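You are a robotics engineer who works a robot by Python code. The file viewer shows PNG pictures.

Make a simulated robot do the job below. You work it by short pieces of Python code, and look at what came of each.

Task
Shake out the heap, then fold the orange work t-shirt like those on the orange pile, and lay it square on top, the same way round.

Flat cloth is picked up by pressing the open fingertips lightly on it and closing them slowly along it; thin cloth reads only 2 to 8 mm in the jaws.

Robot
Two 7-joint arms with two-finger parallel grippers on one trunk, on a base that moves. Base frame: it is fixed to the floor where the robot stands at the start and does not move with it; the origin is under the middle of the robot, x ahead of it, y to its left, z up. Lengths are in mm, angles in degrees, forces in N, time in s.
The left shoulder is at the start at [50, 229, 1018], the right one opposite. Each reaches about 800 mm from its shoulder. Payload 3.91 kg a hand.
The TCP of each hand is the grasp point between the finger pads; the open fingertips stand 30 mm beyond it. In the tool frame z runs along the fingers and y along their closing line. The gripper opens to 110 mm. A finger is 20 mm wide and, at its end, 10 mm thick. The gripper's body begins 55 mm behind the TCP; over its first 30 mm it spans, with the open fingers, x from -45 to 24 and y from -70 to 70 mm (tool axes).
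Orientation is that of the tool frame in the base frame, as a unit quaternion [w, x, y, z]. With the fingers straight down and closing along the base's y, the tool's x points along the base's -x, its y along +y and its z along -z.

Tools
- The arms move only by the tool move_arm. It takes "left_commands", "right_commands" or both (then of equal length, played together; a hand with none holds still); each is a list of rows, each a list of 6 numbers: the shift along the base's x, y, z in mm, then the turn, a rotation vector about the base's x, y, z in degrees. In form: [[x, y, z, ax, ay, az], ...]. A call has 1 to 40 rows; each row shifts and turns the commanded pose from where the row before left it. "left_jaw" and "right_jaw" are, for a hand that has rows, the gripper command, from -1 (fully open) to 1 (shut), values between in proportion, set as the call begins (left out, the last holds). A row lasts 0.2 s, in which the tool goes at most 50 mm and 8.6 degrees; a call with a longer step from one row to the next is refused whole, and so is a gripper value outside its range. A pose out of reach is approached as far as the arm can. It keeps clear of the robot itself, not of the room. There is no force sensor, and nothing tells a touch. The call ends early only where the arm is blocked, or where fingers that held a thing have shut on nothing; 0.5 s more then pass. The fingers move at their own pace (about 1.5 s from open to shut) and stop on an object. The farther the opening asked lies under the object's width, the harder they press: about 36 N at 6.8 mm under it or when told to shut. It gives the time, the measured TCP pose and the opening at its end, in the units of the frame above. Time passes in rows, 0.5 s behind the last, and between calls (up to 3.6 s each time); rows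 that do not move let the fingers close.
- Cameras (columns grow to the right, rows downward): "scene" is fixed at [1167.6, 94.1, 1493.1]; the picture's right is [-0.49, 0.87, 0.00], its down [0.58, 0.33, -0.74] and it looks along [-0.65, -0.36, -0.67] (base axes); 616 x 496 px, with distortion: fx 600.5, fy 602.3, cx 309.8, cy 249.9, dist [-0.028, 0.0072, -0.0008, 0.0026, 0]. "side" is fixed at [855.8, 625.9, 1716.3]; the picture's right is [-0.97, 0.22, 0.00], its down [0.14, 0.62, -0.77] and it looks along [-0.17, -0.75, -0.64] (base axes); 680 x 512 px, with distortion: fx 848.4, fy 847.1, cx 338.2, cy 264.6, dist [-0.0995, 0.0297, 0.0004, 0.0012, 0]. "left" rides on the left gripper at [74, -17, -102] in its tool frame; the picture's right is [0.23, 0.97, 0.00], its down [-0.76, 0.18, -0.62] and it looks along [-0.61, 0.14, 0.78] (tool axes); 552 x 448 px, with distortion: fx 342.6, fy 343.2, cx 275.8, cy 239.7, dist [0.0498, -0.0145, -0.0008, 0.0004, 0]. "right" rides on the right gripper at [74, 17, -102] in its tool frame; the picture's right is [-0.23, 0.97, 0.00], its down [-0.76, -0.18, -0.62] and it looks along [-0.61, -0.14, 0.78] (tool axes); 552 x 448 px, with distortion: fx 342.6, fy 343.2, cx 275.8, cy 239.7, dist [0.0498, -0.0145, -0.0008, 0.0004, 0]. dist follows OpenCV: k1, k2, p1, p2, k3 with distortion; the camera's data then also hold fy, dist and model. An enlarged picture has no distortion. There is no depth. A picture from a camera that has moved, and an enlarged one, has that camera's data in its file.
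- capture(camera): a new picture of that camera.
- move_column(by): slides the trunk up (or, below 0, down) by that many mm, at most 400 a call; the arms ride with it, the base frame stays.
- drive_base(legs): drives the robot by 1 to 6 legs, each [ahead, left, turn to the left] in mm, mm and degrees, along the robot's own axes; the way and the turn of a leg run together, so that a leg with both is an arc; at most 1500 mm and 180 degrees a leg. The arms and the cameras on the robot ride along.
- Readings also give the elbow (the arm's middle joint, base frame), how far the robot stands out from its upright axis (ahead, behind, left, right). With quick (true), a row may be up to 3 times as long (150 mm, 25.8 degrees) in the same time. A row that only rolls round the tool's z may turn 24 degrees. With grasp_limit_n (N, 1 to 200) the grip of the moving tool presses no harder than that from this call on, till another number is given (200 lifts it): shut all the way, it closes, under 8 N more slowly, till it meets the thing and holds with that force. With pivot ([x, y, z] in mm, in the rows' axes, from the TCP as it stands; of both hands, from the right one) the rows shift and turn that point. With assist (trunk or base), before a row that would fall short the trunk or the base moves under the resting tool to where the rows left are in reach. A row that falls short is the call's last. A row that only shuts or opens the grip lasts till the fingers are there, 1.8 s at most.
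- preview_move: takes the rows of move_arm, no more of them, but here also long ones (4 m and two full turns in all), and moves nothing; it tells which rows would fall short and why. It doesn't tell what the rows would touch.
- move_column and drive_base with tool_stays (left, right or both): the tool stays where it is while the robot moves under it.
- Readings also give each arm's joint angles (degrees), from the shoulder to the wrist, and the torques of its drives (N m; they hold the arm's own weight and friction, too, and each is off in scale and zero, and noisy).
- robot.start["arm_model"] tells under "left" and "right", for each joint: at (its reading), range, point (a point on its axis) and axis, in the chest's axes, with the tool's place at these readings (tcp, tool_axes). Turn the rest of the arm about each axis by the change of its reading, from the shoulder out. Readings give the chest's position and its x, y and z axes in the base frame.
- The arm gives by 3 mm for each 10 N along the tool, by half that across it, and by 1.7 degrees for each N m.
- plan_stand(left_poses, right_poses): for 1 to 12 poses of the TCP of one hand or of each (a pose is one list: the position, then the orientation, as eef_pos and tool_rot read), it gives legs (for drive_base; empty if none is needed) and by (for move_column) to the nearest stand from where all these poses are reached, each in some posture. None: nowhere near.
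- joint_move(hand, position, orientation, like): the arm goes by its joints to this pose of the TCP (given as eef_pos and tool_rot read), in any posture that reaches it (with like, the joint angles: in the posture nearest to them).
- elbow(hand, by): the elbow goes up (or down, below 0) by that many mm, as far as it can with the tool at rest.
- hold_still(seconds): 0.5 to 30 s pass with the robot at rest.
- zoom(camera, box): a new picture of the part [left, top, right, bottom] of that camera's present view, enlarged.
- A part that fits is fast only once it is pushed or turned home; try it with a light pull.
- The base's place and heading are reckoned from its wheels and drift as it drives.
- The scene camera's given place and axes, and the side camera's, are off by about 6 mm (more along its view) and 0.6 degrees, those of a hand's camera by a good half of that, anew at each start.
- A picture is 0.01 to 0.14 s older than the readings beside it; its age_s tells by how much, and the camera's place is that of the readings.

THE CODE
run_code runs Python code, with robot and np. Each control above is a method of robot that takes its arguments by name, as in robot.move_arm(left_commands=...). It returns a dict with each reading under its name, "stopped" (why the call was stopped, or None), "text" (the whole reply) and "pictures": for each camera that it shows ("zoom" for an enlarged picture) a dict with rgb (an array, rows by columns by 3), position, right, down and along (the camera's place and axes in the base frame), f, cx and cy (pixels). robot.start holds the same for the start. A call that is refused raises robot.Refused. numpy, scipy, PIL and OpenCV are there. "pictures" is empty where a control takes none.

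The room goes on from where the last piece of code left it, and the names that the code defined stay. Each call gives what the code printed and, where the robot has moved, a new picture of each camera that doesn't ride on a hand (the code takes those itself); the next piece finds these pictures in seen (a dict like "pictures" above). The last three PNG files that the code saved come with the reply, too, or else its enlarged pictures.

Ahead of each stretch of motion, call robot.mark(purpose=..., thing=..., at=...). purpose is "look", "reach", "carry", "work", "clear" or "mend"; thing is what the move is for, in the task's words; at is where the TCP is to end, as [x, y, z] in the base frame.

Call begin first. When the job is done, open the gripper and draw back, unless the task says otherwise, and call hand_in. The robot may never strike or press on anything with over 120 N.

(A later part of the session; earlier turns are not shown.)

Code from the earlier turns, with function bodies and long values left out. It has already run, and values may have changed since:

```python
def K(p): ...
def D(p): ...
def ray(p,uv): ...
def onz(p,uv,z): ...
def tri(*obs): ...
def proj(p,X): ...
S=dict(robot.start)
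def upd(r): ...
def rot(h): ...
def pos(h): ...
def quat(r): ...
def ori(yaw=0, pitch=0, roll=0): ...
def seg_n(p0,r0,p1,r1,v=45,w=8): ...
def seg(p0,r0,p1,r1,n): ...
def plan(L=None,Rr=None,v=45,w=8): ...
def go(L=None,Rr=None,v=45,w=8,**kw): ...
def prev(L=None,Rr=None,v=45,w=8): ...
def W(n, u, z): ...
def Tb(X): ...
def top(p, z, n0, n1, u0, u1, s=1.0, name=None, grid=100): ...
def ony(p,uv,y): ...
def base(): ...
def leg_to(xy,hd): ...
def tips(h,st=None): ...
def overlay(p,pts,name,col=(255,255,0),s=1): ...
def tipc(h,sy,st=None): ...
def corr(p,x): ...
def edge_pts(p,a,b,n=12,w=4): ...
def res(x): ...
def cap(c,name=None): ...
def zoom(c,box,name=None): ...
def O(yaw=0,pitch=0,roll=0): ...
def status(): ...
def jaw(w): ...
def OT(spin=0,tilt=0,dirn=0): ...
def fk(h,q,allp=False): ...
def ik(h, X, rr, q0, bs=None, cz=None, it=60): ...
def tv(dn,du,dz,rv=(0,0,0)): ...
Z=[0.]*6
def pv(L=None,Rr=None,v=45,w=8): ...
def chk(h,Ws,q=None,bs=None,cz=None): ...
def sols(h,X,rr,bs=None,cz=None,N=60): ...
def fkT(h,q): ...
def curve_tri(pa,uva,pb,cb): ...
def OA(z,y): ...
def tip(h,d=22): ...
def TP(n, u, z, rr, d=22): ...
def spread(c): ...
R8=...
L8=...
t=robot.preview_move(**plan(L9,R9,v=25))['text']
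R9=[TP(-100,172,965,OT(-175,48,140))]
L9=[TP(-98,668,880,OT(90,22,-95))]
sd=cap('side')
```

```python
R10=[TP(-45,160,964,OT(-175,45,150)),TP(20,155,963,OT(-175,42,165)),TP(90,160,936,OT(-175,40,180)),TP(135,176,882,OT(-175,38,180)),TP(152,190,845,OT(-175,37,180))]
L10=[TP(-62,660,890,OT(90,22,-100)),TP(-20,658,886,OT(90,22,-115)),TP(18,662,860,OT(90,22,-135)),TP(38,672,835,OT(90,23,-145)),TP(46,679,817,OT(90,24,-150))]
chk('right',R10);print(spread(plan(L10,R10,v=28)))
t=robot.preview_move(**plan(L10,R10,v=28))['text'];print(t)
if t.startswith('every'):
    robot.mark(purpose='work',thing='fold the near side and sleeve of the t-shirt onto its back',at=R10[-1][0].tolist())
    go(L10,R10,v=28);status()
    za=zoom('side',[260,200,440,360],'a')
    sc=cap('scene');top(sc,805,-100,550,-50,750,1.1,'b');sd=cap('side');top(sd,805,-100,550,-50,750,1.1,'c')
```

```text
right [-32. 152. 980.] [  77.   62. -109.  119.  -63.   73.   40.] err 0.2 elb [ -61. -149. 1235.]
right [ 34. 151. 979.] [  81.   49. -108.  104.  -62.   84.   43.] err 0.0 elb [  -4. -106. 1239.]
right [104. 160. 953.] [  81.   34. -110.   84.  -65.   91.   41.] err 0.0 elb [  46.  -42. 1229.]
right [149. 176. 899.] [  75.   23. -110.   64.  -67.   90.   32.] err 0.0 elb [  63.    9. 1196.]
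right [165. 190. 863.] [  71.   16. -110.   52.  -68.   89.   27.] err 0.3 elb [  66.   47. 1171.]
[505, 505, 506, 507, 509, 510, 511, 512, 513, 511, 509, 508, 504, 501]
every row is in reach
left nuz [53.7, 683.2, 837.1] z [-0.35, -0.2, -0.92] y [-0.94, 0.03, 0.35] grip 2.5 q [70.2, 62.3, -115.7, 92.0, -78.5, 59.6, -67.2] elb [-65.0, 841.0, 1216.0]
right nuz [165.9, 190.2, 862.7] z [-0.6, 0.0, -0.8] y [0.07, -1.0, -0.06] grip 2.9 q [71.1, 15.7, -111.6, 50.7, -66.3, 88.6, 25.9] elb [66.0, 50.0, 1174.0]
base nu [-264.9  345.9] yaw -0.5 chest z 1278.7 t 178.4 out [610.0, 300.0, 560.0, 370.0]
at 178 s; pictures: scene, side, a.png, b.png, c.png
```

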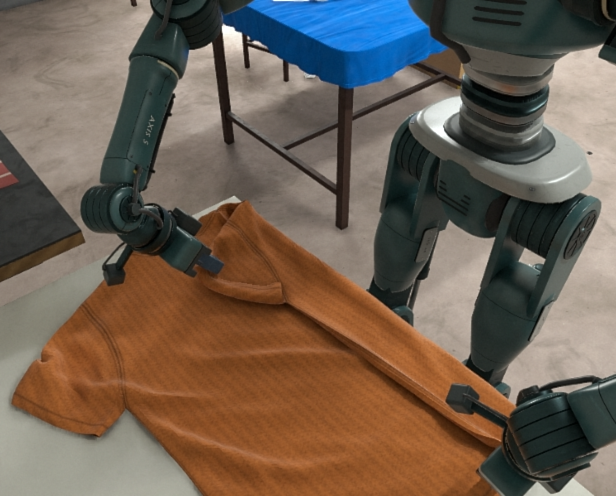

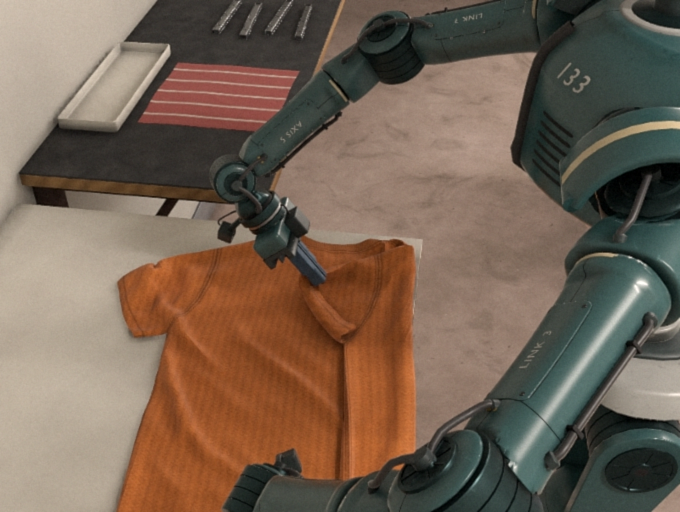

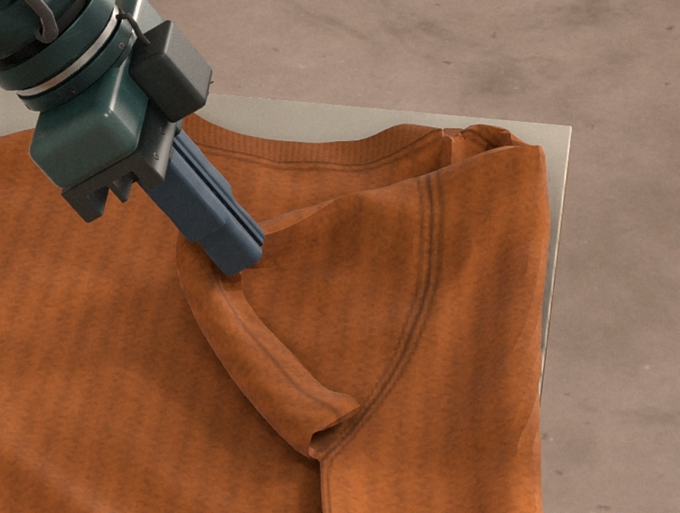

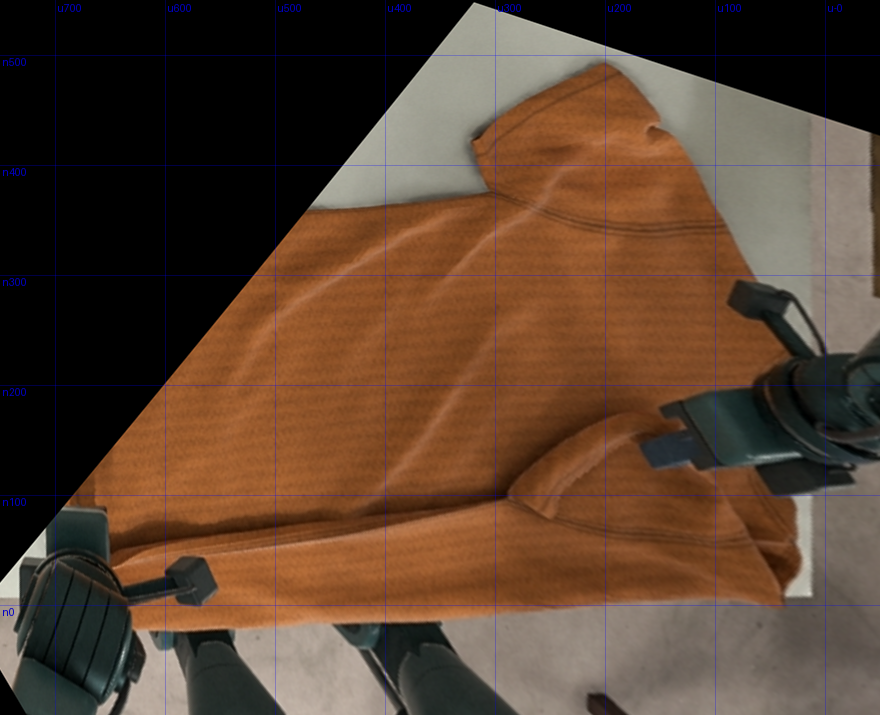

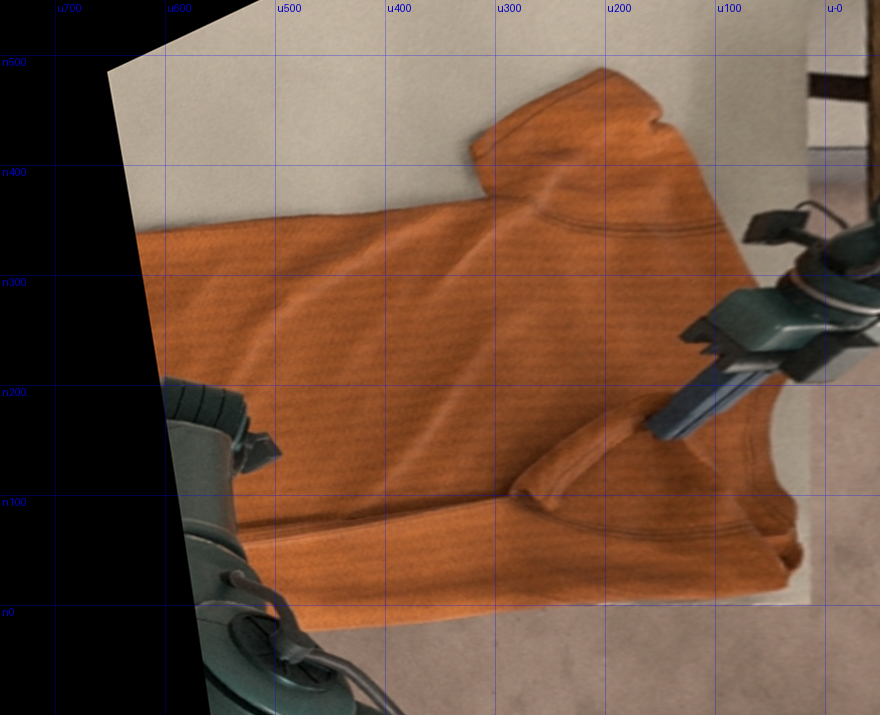

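```python
Rf=OT(-180,35,0);Lf=OT(86,0,0)
La=[TP(48,682,822,OT(90,24,-150)),TP(52,690,875,OT(90,22,-140)),TP(180,680,1030,OT(88,8,-90)),TP(290,660,1160,Lf)]
Ra=[TP(166,191,838,OT(-175,35,180)),TP(200,193,890,OT(-176,28,180)),TP(300,198,1020,OT(-178,5,0)),TP(440,204,1110,Rf)]
chk('left',La);chk('right',Ra)
t=robot.preview_move(**plan(La,Ra,v=45))['text'];print(t)
if t.startswith('every'):
    robot.mark(purpose='clear',thing='near fold of the t-shirt',at=La[1][0].tolist())
    c=plan(La[:2],Ra[:2],v=[8,30])
    upd(robot.move_arm(**c,left_jaw=jaw(30),right_jaw=jaw(36)))
    robot.mark(purpose='reach',thing='far sleeve and far hem corner of the t-shirt',at=W(325,675,830).tolist())
    go(La[2:],Ra[2:],v=45,left_jaw=jaw(56),right_jaw=jaw(78));status()
    pl=cap('left','a');top(pl,803,-100,500,550,950,1.4,'b',grid=50);sd=cap('side');top(sd,805,-100,550,-50,750,1.1,'c')
```

```text
left [ 56. 686. 842.] [  71.   63. -116.   92.  -78.   61.  -68.] err 0.1 elb [ -66.  841. 1219.]
left [ 58. 695. 895.] [  77.   72. -114.  101.  -79.   64.  -68.] err 0.1 elb [-101.  862. 1245.]
left [ 180.  683. 1052.] [  95.   69. -104.  102.  -83.   77.  -60.] err 0.3 elb [ -79.  855. 1286.]
left [ 290.  660. 1182.] [106.  45. -99.  72. -80.  96. -67.] err 0.0 elb [  15.  777. 1340.]
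right [179. 191. 856.] [  71.   14. -112.   47.  -67.   88.   25.] err 0.4 elb [  68.   59. 1170.]
right [210. 193. 909.] [  78.   17. -111.   55.  -68.   86.   30.] err 0.1 elb [  76.   41. 1209.]
right [ 298.  198. 1042.] [  97.   25. -110.   75.  -83.   71.   46.] err 0.0 elb [ 6.900e+01 -1.000e+00  1.306e+03]
right [ 427.  204. 1128.] [ 101.   19. -110.   62. -100.   55.   50.] err 0.0 elb [  77.   30. 1328.]
every row is in reach
left nuz [288.6, 659.9, 1181.8] z [0.01, -0.0, -1.0] y [-1.0, 0.07, -0.01] grip 56.4 q [105.8, 44.8, -99.0, 71.7, -80.0, 95.2, -67.1] elb [13.0, 779.0, 1339.0]
right nuz [427.0, 204.2, 1127.0] z [0.57, 0.0, -0.82] y [0.0, -1.0, -0.0] grip 78.1 q [100.5, 19.2, -109.8, 61.7, -99.3, 55.1, 48.9] elb [76.0, 31.0, 1326.0]
base nu [-264.9  345.9] yaw -0.5 chest z 1278.3 t 183.2 out [720.0, 300.0, 500.0, 390.0]
at 183 s; pictures: scene, side, a.png, b.png, c.png
```

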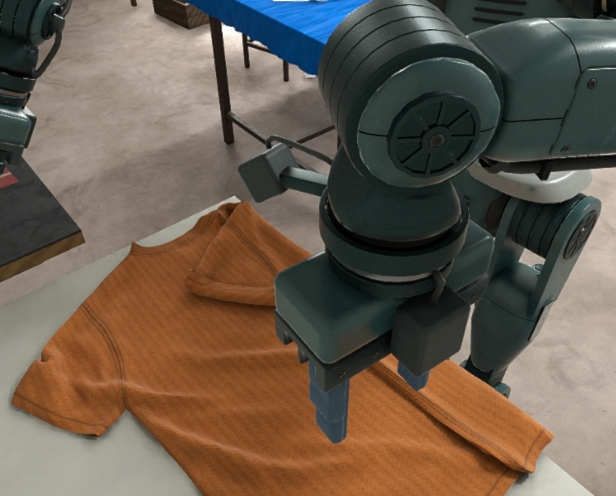

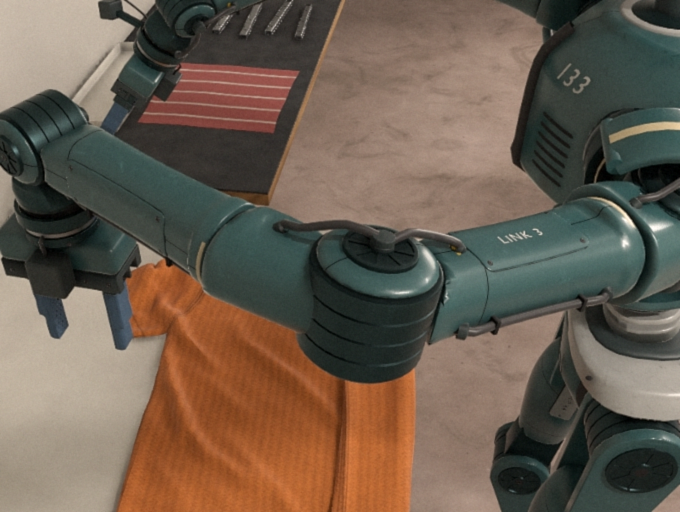

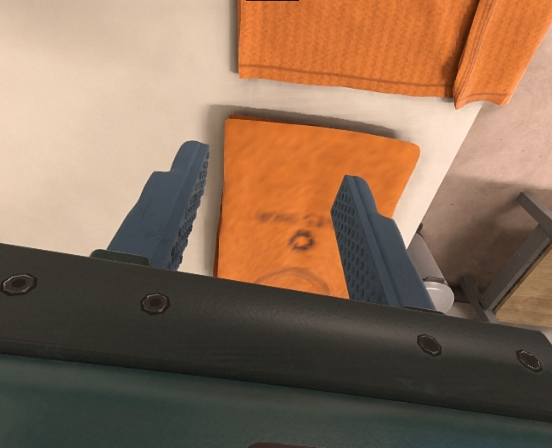

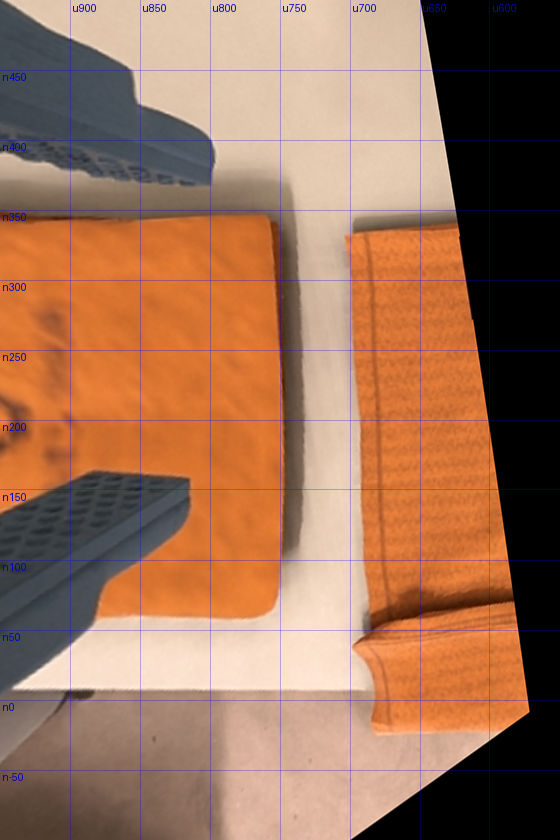

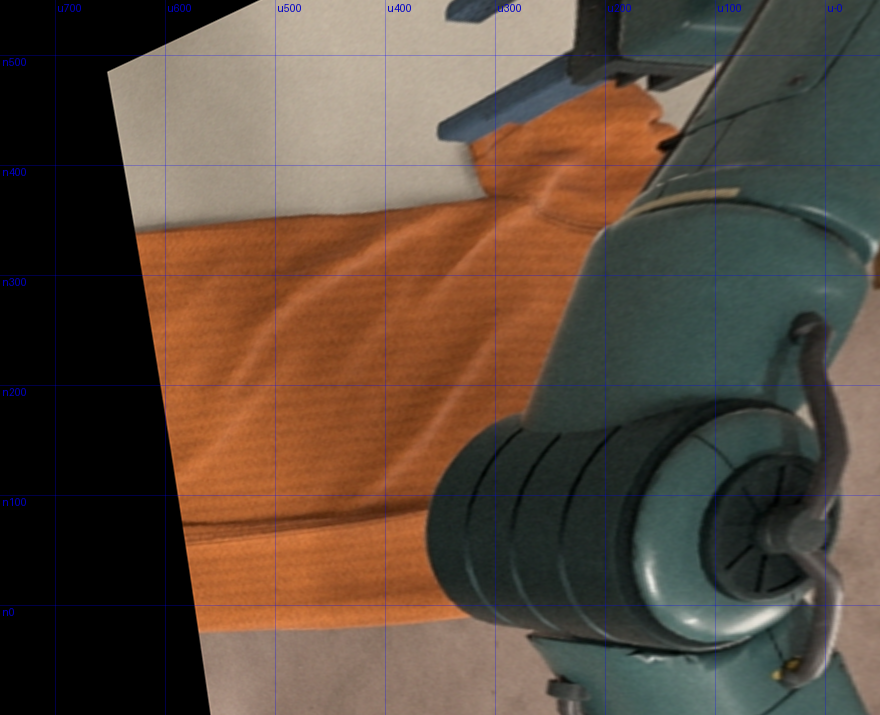

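```python
za=zoom('scene',[170,190,320,320],'a');plA=cap('left');zpA=zoom('left',[200,90,440,310],'b');top(plA,833,0,420,700,1100,2,'c',grid=50)
```

```text
at 183 s; pictures: a.png, b.png, c.png
```

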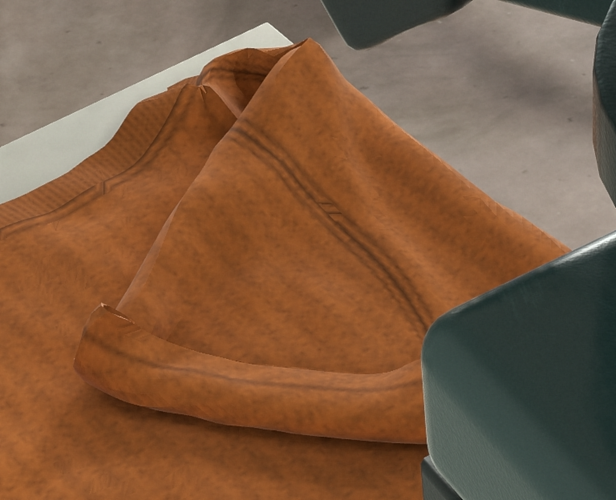

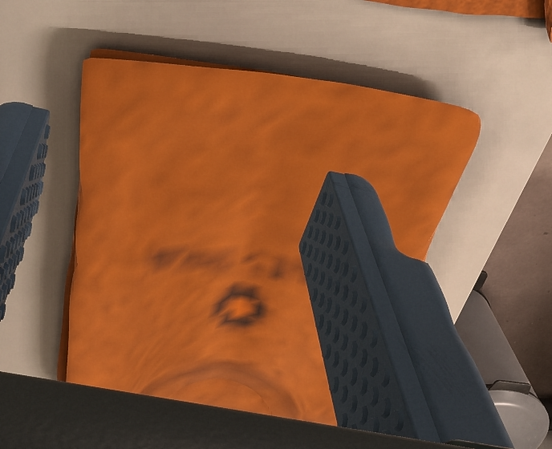

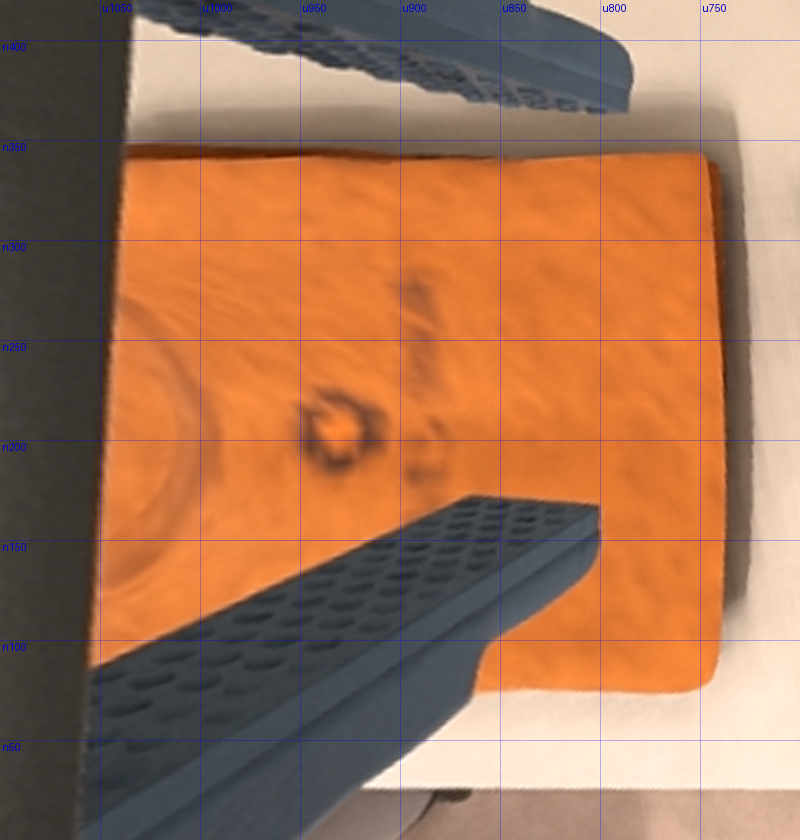

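```python
robot.mark(purpose='reach',thing='far sleeve and far hem corner of the t-shirt',at=W(325,675,830).tolist())
upd(robot.move_column(by=-178));status()
za=zoom('scene',[170,220,320,330],'a');zb=zoom('side',[270,230,400,370],'b');pr=cap('right','c')
```

```text
left nuz [289.0, 659.7, 1003.9] z [0.01, -0.01, -1.0] y [-1.0, 0.07, -0.01] grip 56.4 q [106.3, 44.6, -99.8, 71.5, -79.5, 94.9, -67.2] elb [12.0, 778.0, 1163.0]
right nuz [426.7, 204.3, 949.2] z [0.57, 0.0, -0.82] y [0.0, -1.0, -0.0] grip 78.1 q [100.8, 19.2, -110.3, 61.9, -98.9, 54.9, 49.0] elb [76.0, 32.0, 1149.0]
base nu [-264.9  345.9] yaw -0.5 chest z 1100.0 t 185.8 out [720.0, 300.0, 500.0, 390.0]
at 186 s; pictures: scene, side, a.png, b.png, c.png
```

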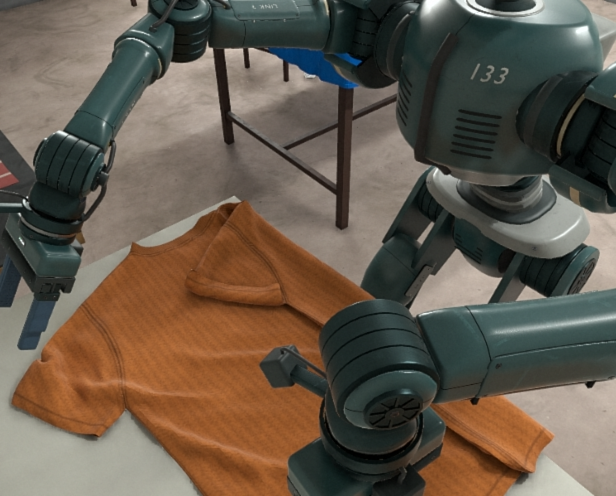

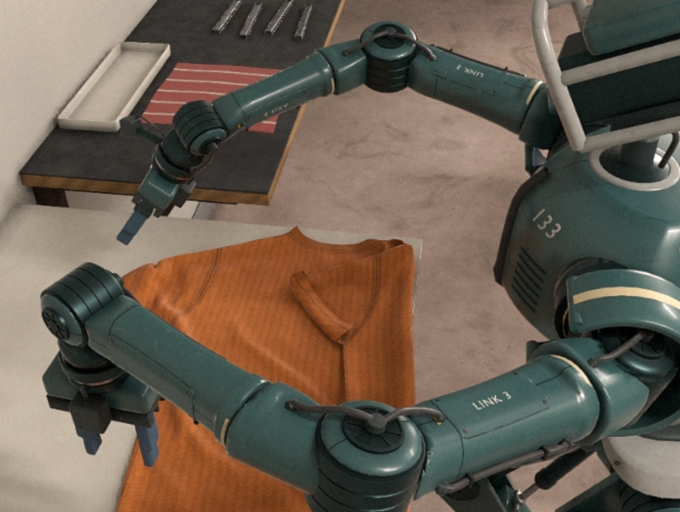

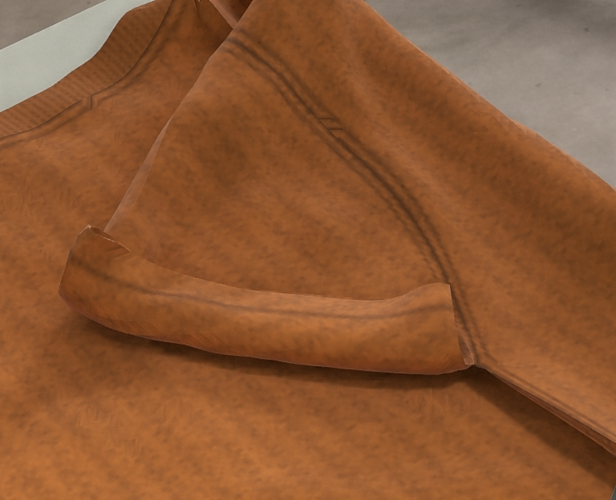

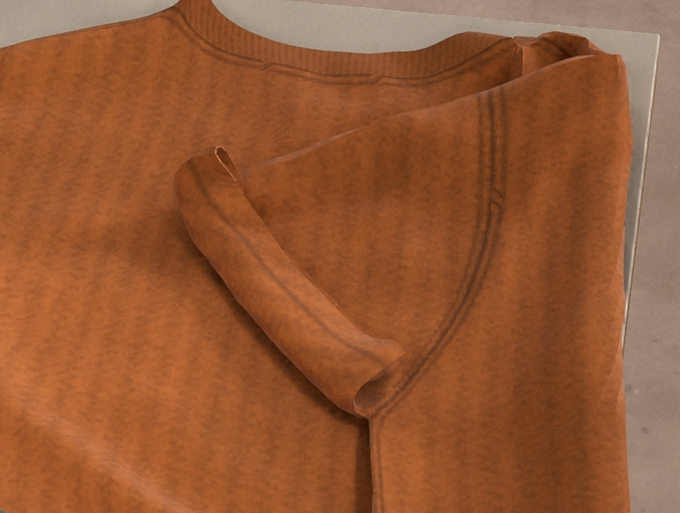

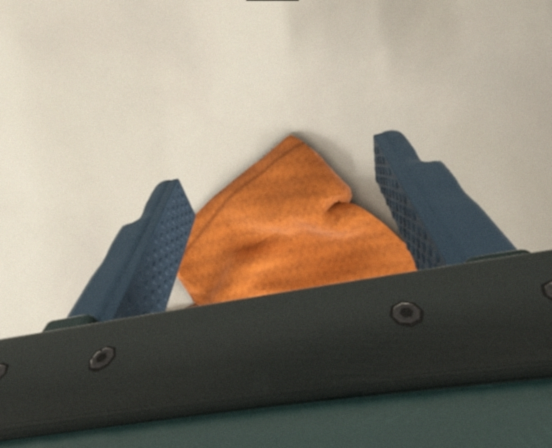

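```python
for nm,ua,ub in [('cuff tip',(90,228),(219,149)),('cuff end',(449,284),(405,350)),('armpit',(478,362),(369,417)),('seam mark',(330,125),(497,197))]:
    x,e=tri((za,ua),(zb,ub));print(nm,Tb(x).round(),e)
print(curve_tri(za,(250,293),zb,[(240,185),(270,235),(305,280),(345,320),(385,343)]))
print('far sleeve',[Tb(onz(pr,uv,803)).round().tolist() for uv in [(293,133),(240,180),(195,213),(345,188),(325,160)]])
pl=cap('left','a');top(pl,803,200,450,560,800,3,'b',grid=25)
```

```text
cuff tip [185. 164. 834.] [0.1, 0.1]
cuff end [ 89. 263. 819.] [0.3, 0.3]
armpit [ 99. 294. 809.] [0.4, 0.4]
seam mark [ 63. 145. 805.] [0.7, 0.7]
(array([143., 205., 803.]), 0.1)
far sleeve [[493.0, 196.0, 803.0], [466.0, 245.0, 803.0], [447.0, 287.0, 803.0], [444.0, 165.0, 803.0], [468.0, 176.0, 803.0]]
at 186 s; pictures: a.png, b.png
```

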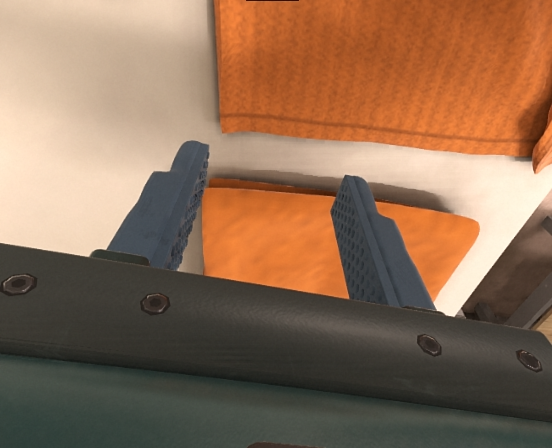

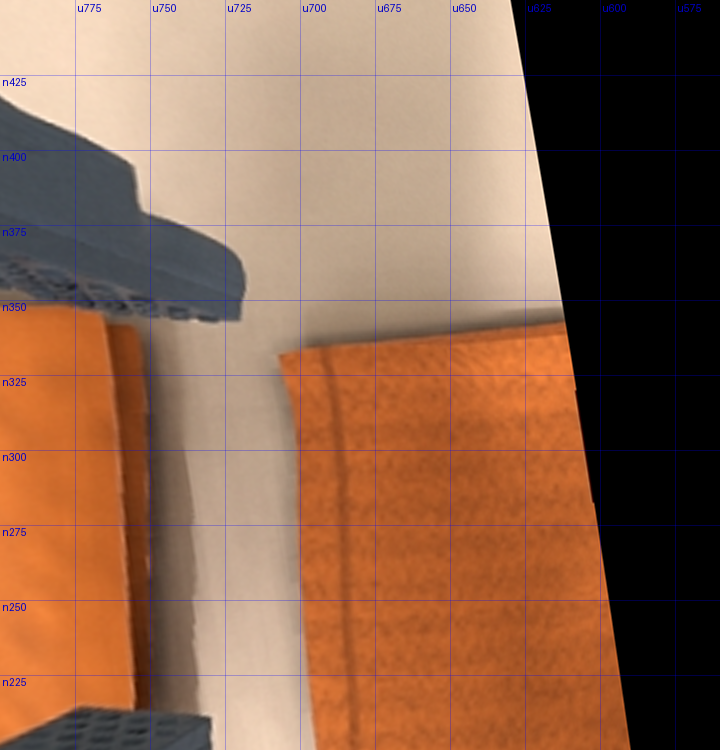

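```python
Rk=OT(-136,0,0);Lf=OT(95,0,0)
Ra=[TP(200,196,880,OT(-145,8,0),30),TP(122,196,862,Rk,30),TP(118,196,813,Rk,30),TP(186,262,812,Rk,30),TP(215,280,850,OT(-142,5,0),30),TP(440,210,872,Rf,30)]
La=[TP(310,672,930,OT(91),30),TP(322,679,900,Lf,30),None,None,None,TP(325,680,850,Lf,30)]
chk('right',Ra);v=[45,35,20,20,30,45]
t=robot.preview_move(**plan(La,Ra,v=v))['text'];print(t)
if t.startswith('every'):
    robot.mark(purpose='work',thing='smooth the near sleeve of the t-shirt',at=Ra[3][0].tolist())
    go(La[:5],Ra[:5],v=v[:5],left_jaw=jaw(50),right_jaw=jaw(74))
    robot.mark(purpose='reach',thing='far sleeve and far hem corner of the t-shirt',at=W(325,680,828).tolist())
    go(La[5:],Ra[5:],v=45);status()
    za=zoom('scene',[150,190,330,340],'a');pr=cap('right','b');pl=cap('left','c')
```

```text
right [196. 196. 910.] [ 108.   37. -113.  107.  -87.   72.   32.] err 0.0 elb [  29.  -59. 1173.]
right [122. 196. 892.] [ 108.   41. -114.  118.  -84.   73.   29.] err 0.1 elb [  19.  -74. 1167.]
right [118. 196. 843.] [ 102.   39. -117.  117.  -90.   68.   31.] err 0.0 elb [  28.  -69. 1144.]
right [186. 262. 842.] [  99.   24. -113.   97.  -84.   70.   26.] err 0.0 elb [  70.    4. 1135.]
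right [212. 280. 880.] [ 102.   21. -111.   94.  -84.   71.   32.] err 0.0 elb [  73.   19. 1155.]
right [423. 210. 897.] [  97.   18. -113.   63. -104.   51.   55.] err 0.1 elb [  81.   34. 1127.]
every row is in reach
left nuz [324.2, 680.0, 879.3] z [-0.01, 0.0, -1.0] y [-1.0, -0.09, 0.01] grip 50.5 q [92.5, 39.7, -102.0, 58.9, -83.0, 82.5, -66.2] elb [38.0, 758.0, 1108.0]
right nuz [421.5, 211.1, 896.3] z [0.58, 0.0, -0.82] y [-0.0, -1.0, -0.0] grip 73.9 q [96.0, 18.6, -112.1, 63.0, -104.5, 50.7, 55.1] elb [79.0, 35.0, 1125.0]
base nu [-264.9  345.9] yaw -0.5 chest z 1100.6 t 192.6 out [720.0, 300.0, 480.0, 380.0]
at 193 s; pictures: scene, side, a.png, b.png, c.png
```

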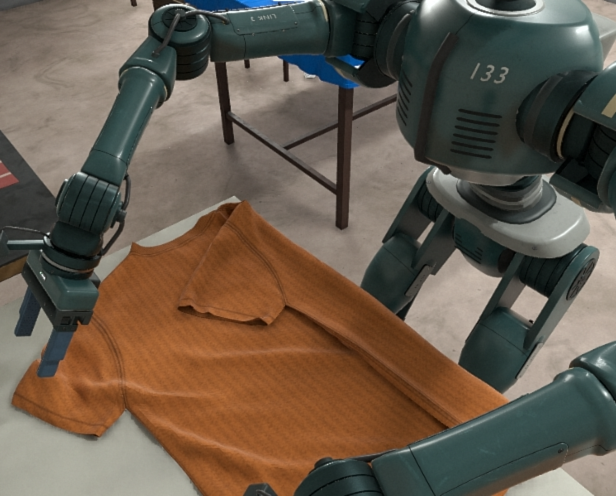

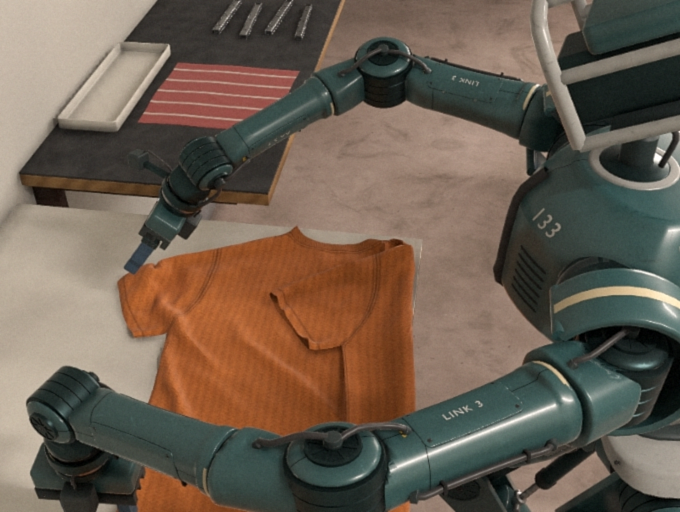

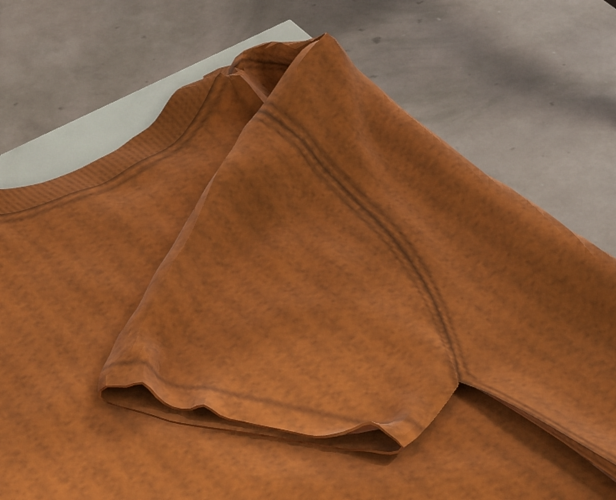

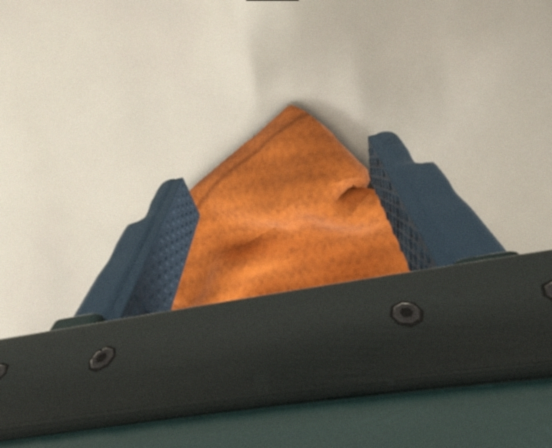

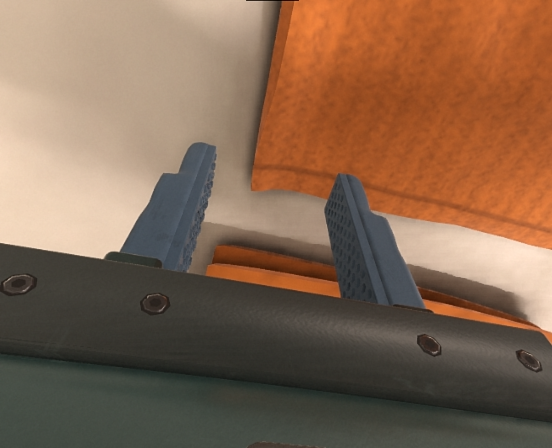

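```python
print('corner',[Tb(onz(pl,uv,802)).round().tolist() for uv in [(251,189),(262,130),(281,30)]],'tip',Tb(onz(pr,(292,103),802)).round())
Ra=[TP(462,208,826,Rf,30),TP(471,207,802,Rf,30)];La=[TP(325,681,820,Lf,30),TP(325,681,798,Lf,30)]
go(La,Ra,v=[22,12]);status();print(tip('left',30),tip('right',30));print(S['left_joint torques'],S['right_joint torques'])
pr=cap('right','b');pl=cap('left','c')
```

```text
corner [[329.0, 711.0, 802.0], [333.0, 674.0, 802.0], [338.0, 629.0, 802.0]] tip [494. 199. 802.]
left nuz [326.0, 681.0, 833.3] z [-0.0, 0.0, -1.0] y [-1.0, -0.09, 0.0] grip 50.5 q [87.5, 38.3, -102.2, 56.0, -83.9, 77.7, -67.1] elb [41.0, 752.0, 1085.0]
right nuz [454.3, 205.9, 827.4] z [0.58, -0.0, -0.82] y [-0.0, -1.0, 0.0] grip 73.9 q [85.4, 10.3, -110.6, 42.4, -102.0, 43.9, 44.4] elb [88.0, 79.0, 1069.0]
base nu [-264.9  345.9] yaw -0.5 chest z 1100.7 t 194.9 out [750.0, 300.0, 470.0, 340.0]
[325.94674395 681.04693165 803.30012   ] [471.57426402 205.80016738 802.88970333]
[12.01, 0.21, 4.91, -0.28, 0.02, -0.49, -0.11] [17.78, 0.03, 4.1, -2.26, -0.32, -0.34, -0.01]
at 195 s; pictures: scene, side, b.png, c.png
```

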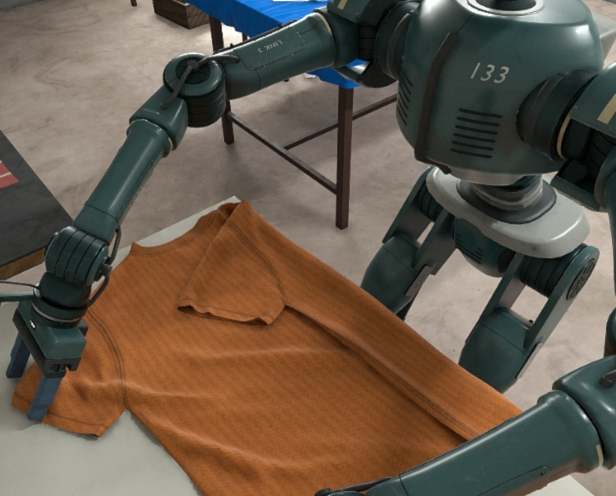

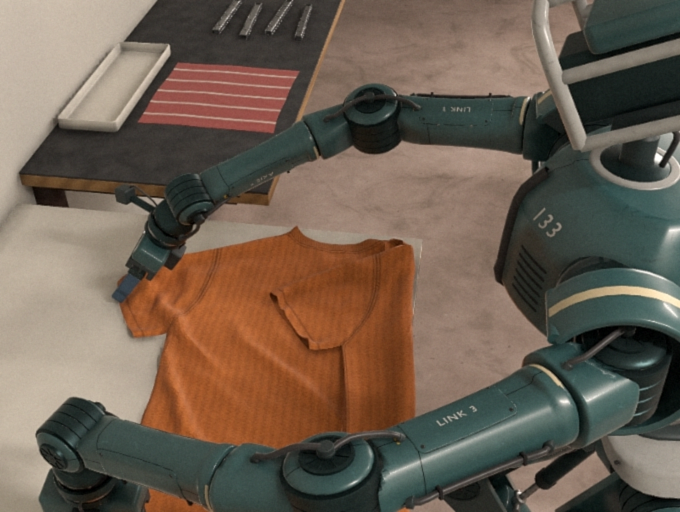

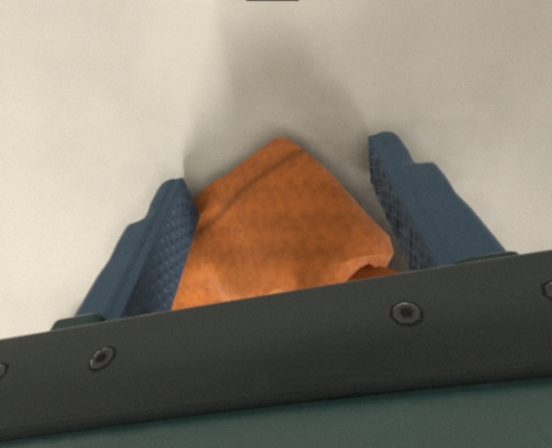

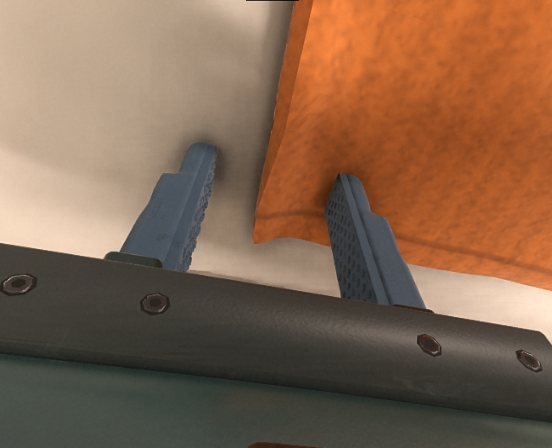

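```python
upd(robot.move_arm(left_commands=[Z]*2,right_commands=[tv(0,0,-1),Z],left_jaw=1.0,right_jaw=1.0));status();print(tip('left',30),tip('right',30))
pr=cap('right','b');pl=cap('left','c')
```

```text
left nuz [325.8, 679.7, 833.6] z [0.01, 0.0, -1.0] y [-1.0, -0.09, -0.01] grip 2.5 q [87.6, 38.7, -102.2, 57.0, -84.3, 77.1, -66.5] elb [40.0, 754.0, 1086.0]
right nuz [454.9, 206.5, 827.2] z [0.58, -0.01, -0.82] y [-0.0, -1.0, 0.0] grip 4.6 q [85.2, 9.9, -110.5, 41.5, -101.8, 44.1, 43.8] elb [88.0, 81.0, 1068.0]
base nu [-264.9  345.9] yaw -0.5 chest z 1100.7 t 196.6 out [750.0, 300.0, 470.0, 340.0]
[326.05803603 679.77980287 803.60107998] [472.12908414 206.3456159  802.65977603]
at 197 s; pictures: scene, side, b.png, c.png
```

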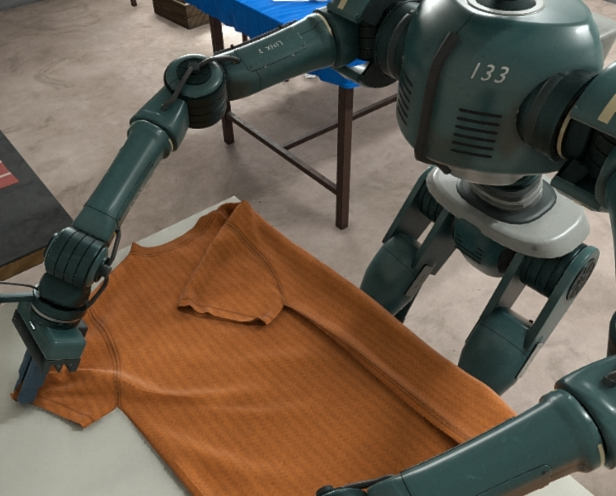

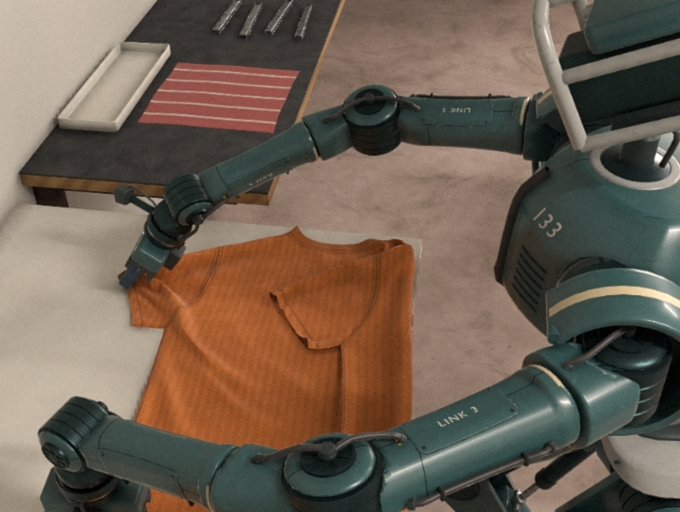

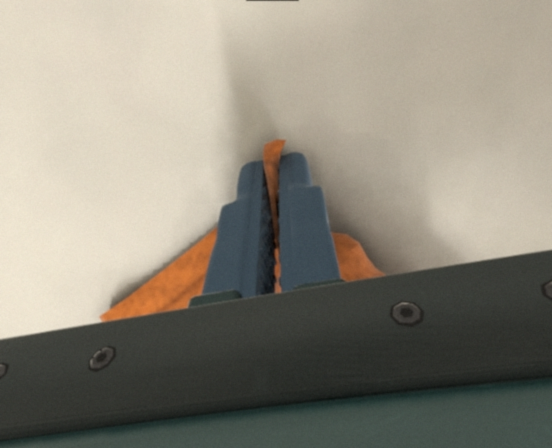

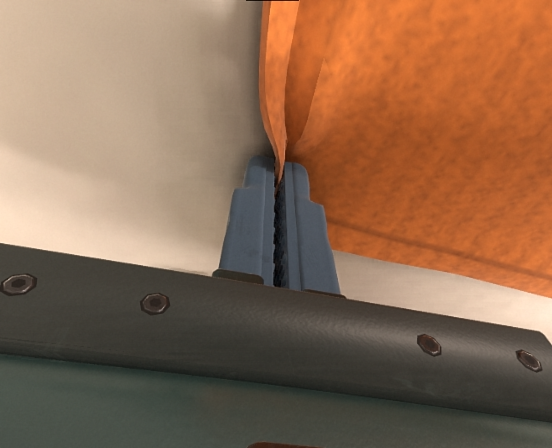

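```python
Ra=[TP(482,202,828,OT(-180,45,0),25),TP(538,192,832,OT(-180,57,0),25)]
La=[TP(342,679,822,OT(94,3,0),25),TP(409,676,826,OT(90,22,0),25)]
Rb=[TP(500,190,905,OT(-180,58,0),25),TP(430,188,955,OT(-180,58,3),25),TP(342,186,968,OT(-180,58,8),25),TP(258,188,940,OT(-180,58,15),25),TP(200,191,880,OT(-180,57,20),25),TP(182,193,845,OT(-180,55,22),25)]
Lb=[TP(396,675,843,OT(90,16,0),25),TP(376,674,856,OT(90,8,0),25),TP(350,673,860,OT(90,0,0),25),TP(326,674,850,OT(90,0,0),25),TP(306,676,833,OT(90,0,0),25),TP(298,677,818,OT(90,0,0),25)]
chk('right',Ra+Rb);chk('left',La+Lb)
t=robot.preview_move(**plan(La+Lb,Ra+Rb,v=25))['text'];print(t)
if t.startswith('every'):
    robot.mark(purpose='work',thing='draw the t-shirt in line with the pile',at=Ra[-1][0].tolist())
    go(La,Ra,v=18);status()
    sc=cap('scene');top(sc,805,-50,600,-50,750,1.1,'b');sd=cap('side');top(sd,805,-50,600,-50,750,1.1,'c');pl=cap('left','a')
```

```text
right [464. 202. 846.] [  88.   14. -116.   52. -116.   37.   62.] err 0.0 elb [  87.   57. 1084.]
right [517. 192. 846.] [  82.    6. -116.   31. -124.   24.   64.] err 0.3 elb [  89.  100. 1048.]
right [479. 190. 918.] [  95.   19. -117.   61. -136.   36.   80.] err 0.1 elb [  81.   31. 1116.]
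right [409. 187. 968.] [ 103.   31. -116.   87. -139.   45.   86.] err 0.0 elb [  51.  -31. 1156.]
right [321. 183. 981.] [ 107.   44. -115.  110. -144.   52.   94.] err 0.2 elb [  10.  -86. 1163.]
right [238. 183. 953.] [ 104.   54. -115.  128. -154.   54.  102.] err 0.0 elb [ -27. -126. 1138.]
right [180. 184. 894.] [  25.   52.  -42.  135. -161.   64.   66.] err 0.5 elb [-121. -120.  923.]
right [163. 185. 859.] [   0.   28.  -17.  135. -161.   68.   36.] err 0.7 elb [-198.  -25.  825.]
left [341. 679. 847.] [  89.   39. -102.   56.  -85.   76.  -68.] err 0.3 elb [  43.  750. 1091.]
left [400. 676. 849.] [  87.   39. -101.   57.  -93.   58.  -69.] err 0.0 elb [  43.  750. 1085.]
left [389. 675. 867.] [  89.   37. -100.   54.  -89.   66.  -71.] err 0.0 elb [  48.  744. 1095.]
left [373. 674. 881.] [  91.   35. -100.   51.  -85.   75.  -74.] err 0.0 elb [  53.  735. 1102.]
left [350. 673. 885.] [  92.   34. -101.   49.  -82.   84.  -75.] err 0.0 elb [  56.  730. 1105.]
left [326. 674. 875.] [  92.   40. -101.   60.  -84.   82.  -70.] err 0.0 elb [  39.  756. 1105.]
left [306. 676. 858.] [  91.   44. -102.   67.  -85.   80.  -67.] err 0.0 elb [  26.  773. 1100.]
left [298. 677. 843.] [  90.   45. -103.   69.  -85.   78.  -66.] err 0.4 elb [  22.  778. 1095.]
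every row is in reach
left nuz [398.8, 677.2, 844.6] z [0.38, -0.0, -0.93] y [-0.93, 0.0, -0.38] grip 2.5 q [86.3, 38.0, -100.1, 55.8, -93.1, 57.3, -69.1] elb [42.0, 750.0, 1081.0]
right nuz [516.0, 192.7, 844.4] z [0.83, 0.01, -0.55] y [0.01, -1.0, -0.0] grip 4.6 q [81.2, 5.7, -114.5, 29.5, -122.1, 23.5, 60.2] elb [86.0, 103.0, 1045.0]
base nu [-264.9  345.9] yaw -0.5 chest z 1100.8 t 199.1 out [820.0, 300.0, 470.0, 310.0]
at 199 s; pictures: scene, side, b.png, c.png, a.png
```

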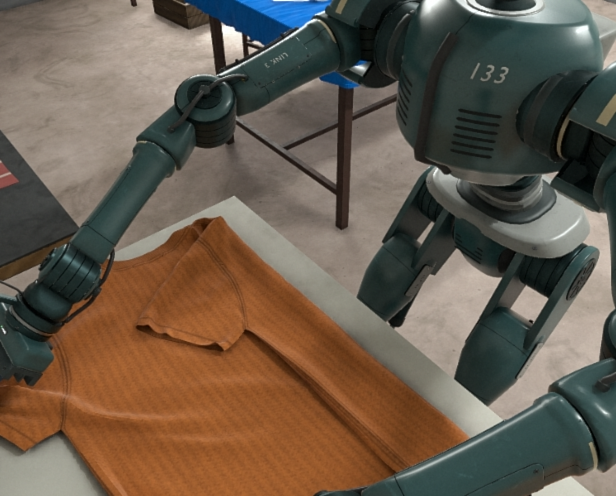

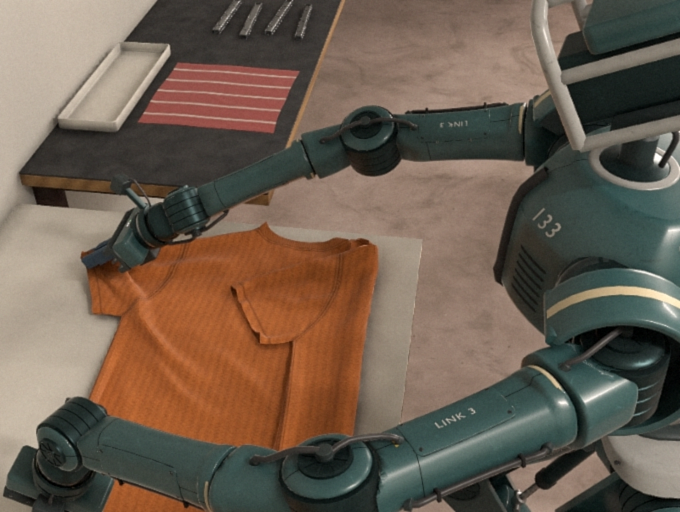

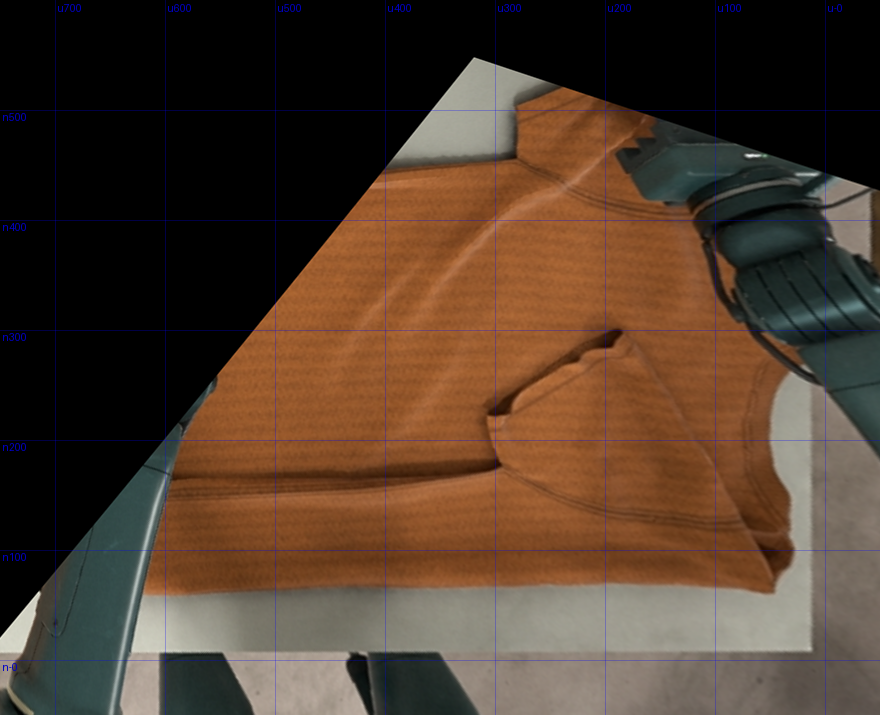

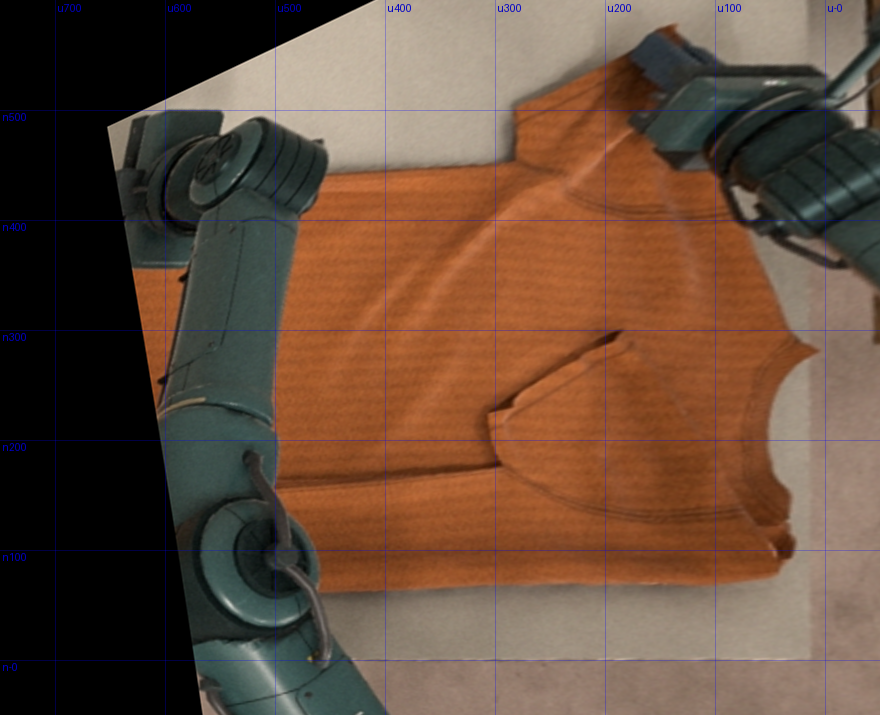

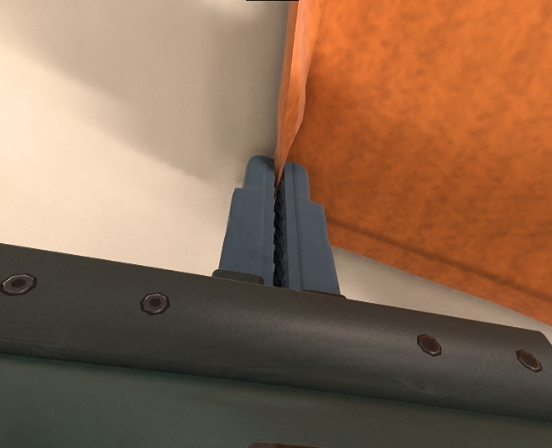

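```python
Rb=[TP(503,190,905,OT(-180,56,0),25),TP(435,186,958,OT(-180,55,3),25),TP(342,184,974,OT(-180,53,8),25),TP(258,186,945,OT(-180,50,15),25),TP(200,190,888,OT(-180,47,22),25),TP(182,193,850,OT(-180,45,28),25)]
Lb=[TP(398,675,843,OT(90,16,0),25),TP(372,674,862,OT(90,8,0),25),TP(336,673,870,OT(90,0,0),25),TP(302,674,858,OT(90,4,180),25),TP(280,676,838,OT(90,10,180),25),TP(272,677,820,OT(90,14,180),25)]
chk('right',Rb);chk('left',Lb)
t=robot.preview_move(**plan(Lb,Rb,v=28))['text'];print(t)
if t.startswith('every'):
    robot.mark(purpose='work',thing='fold the far side and sleeve of the t-shirt onto its back',at=Rb[-1][0].tolist())
    go(Lb,Rb,v=28);status()
    sc=cap('scene');top(sc,805,-50,600,-50,750,1.1,'b');sd=cap('side');top(sd,805,-50,600,-50,750,1.1,'c');pl=cap('left','a')
```

```text
right [482. 190. 919.] [  94.   18. -115.   58. -130.   36.   73.] err 0.1 elb [  83.   35. 1114.]
right [415. 185. 972.] [ 104.   30. -114.   84. -132.   45.   79.] err 0.0 elb [  52.  -28. 1158.]
right [322. 181. 989.] [ 109.   43. -114.  108. -133.   52.   86.] err 0.3 elb [  10.  -84. 1172.]
right [240. 181. 961.] [ 108.   53. -114.  125. -137.   53.   92.] err 0.0 elb [ -24. -121. 1156.]
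right [183. 183. 905.] [ 101.   58. -117.  133. -146.   51.   98.] err 0.3 elb [ -42. -139. 1125.]
right [166. 185. 868.] [  96.   59. -119.  132. -150.   46.  100.] err 0.0 elb [ -47. -143. 1108.]
left [391. 675. 867.] [  89.   37. -100.   53.  -89.   66.  -72.] err 0.0 elb [  49.  742. 1093.]
left [369. 674. 887.] [  92.   36. -100.   53.  -86.   76.  -73.] err 0.0 elb [  50.  740. 1105.]
left [336. 673. 895.] [  93.   38. -100.   56.  -83.   85.  -72.] err 0.0 elb [  46.  747. 1111.]
left [304. 674. 883.] [  93.   42. -101.   64.  -83.   86.  -69.] err 0.0 elb [  33.  765. 1109.]
left [284. 676. 863.] [  91.   42. -102.   63.  -81.   89.  -69.] err 0.0 elb [  34.  763. 1100.]
left [278. 677. 844.] [  89.   40. -103.   59.  -79.   91.  -71.] err 0.0 elb [  40.  755. 1090.]
every row is in reach
left nuz [278.4, 676.2, 844.1] z [-0.24, -0.0, -0.97] y [-0.97, -0.0, 0.24] grip 2.5 q [89.2, 38.7, -104.1, 58.0, -78.1, 90.5, -71.3] elb [40.0, 753.0, 1092.0]
right nuz [166.6, 184.2, 868.1] z [0.63, 0.33, -0.7] y [0.12, -0.94, -0.33] grip 4.6 q [96.9, 59.6, -120.6, 132.3, -150.8, 45.1, 100.6] elb [-50.0, -142.0, 1111.0]
base nu [-264.9  345.9] yaw -0.5 chest z 1100.4 t 203.7 out [640.0, 300.0, 470.0, 550.0]
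at 204 s; pictures: scene, side, b.png, c.png, a.png
```

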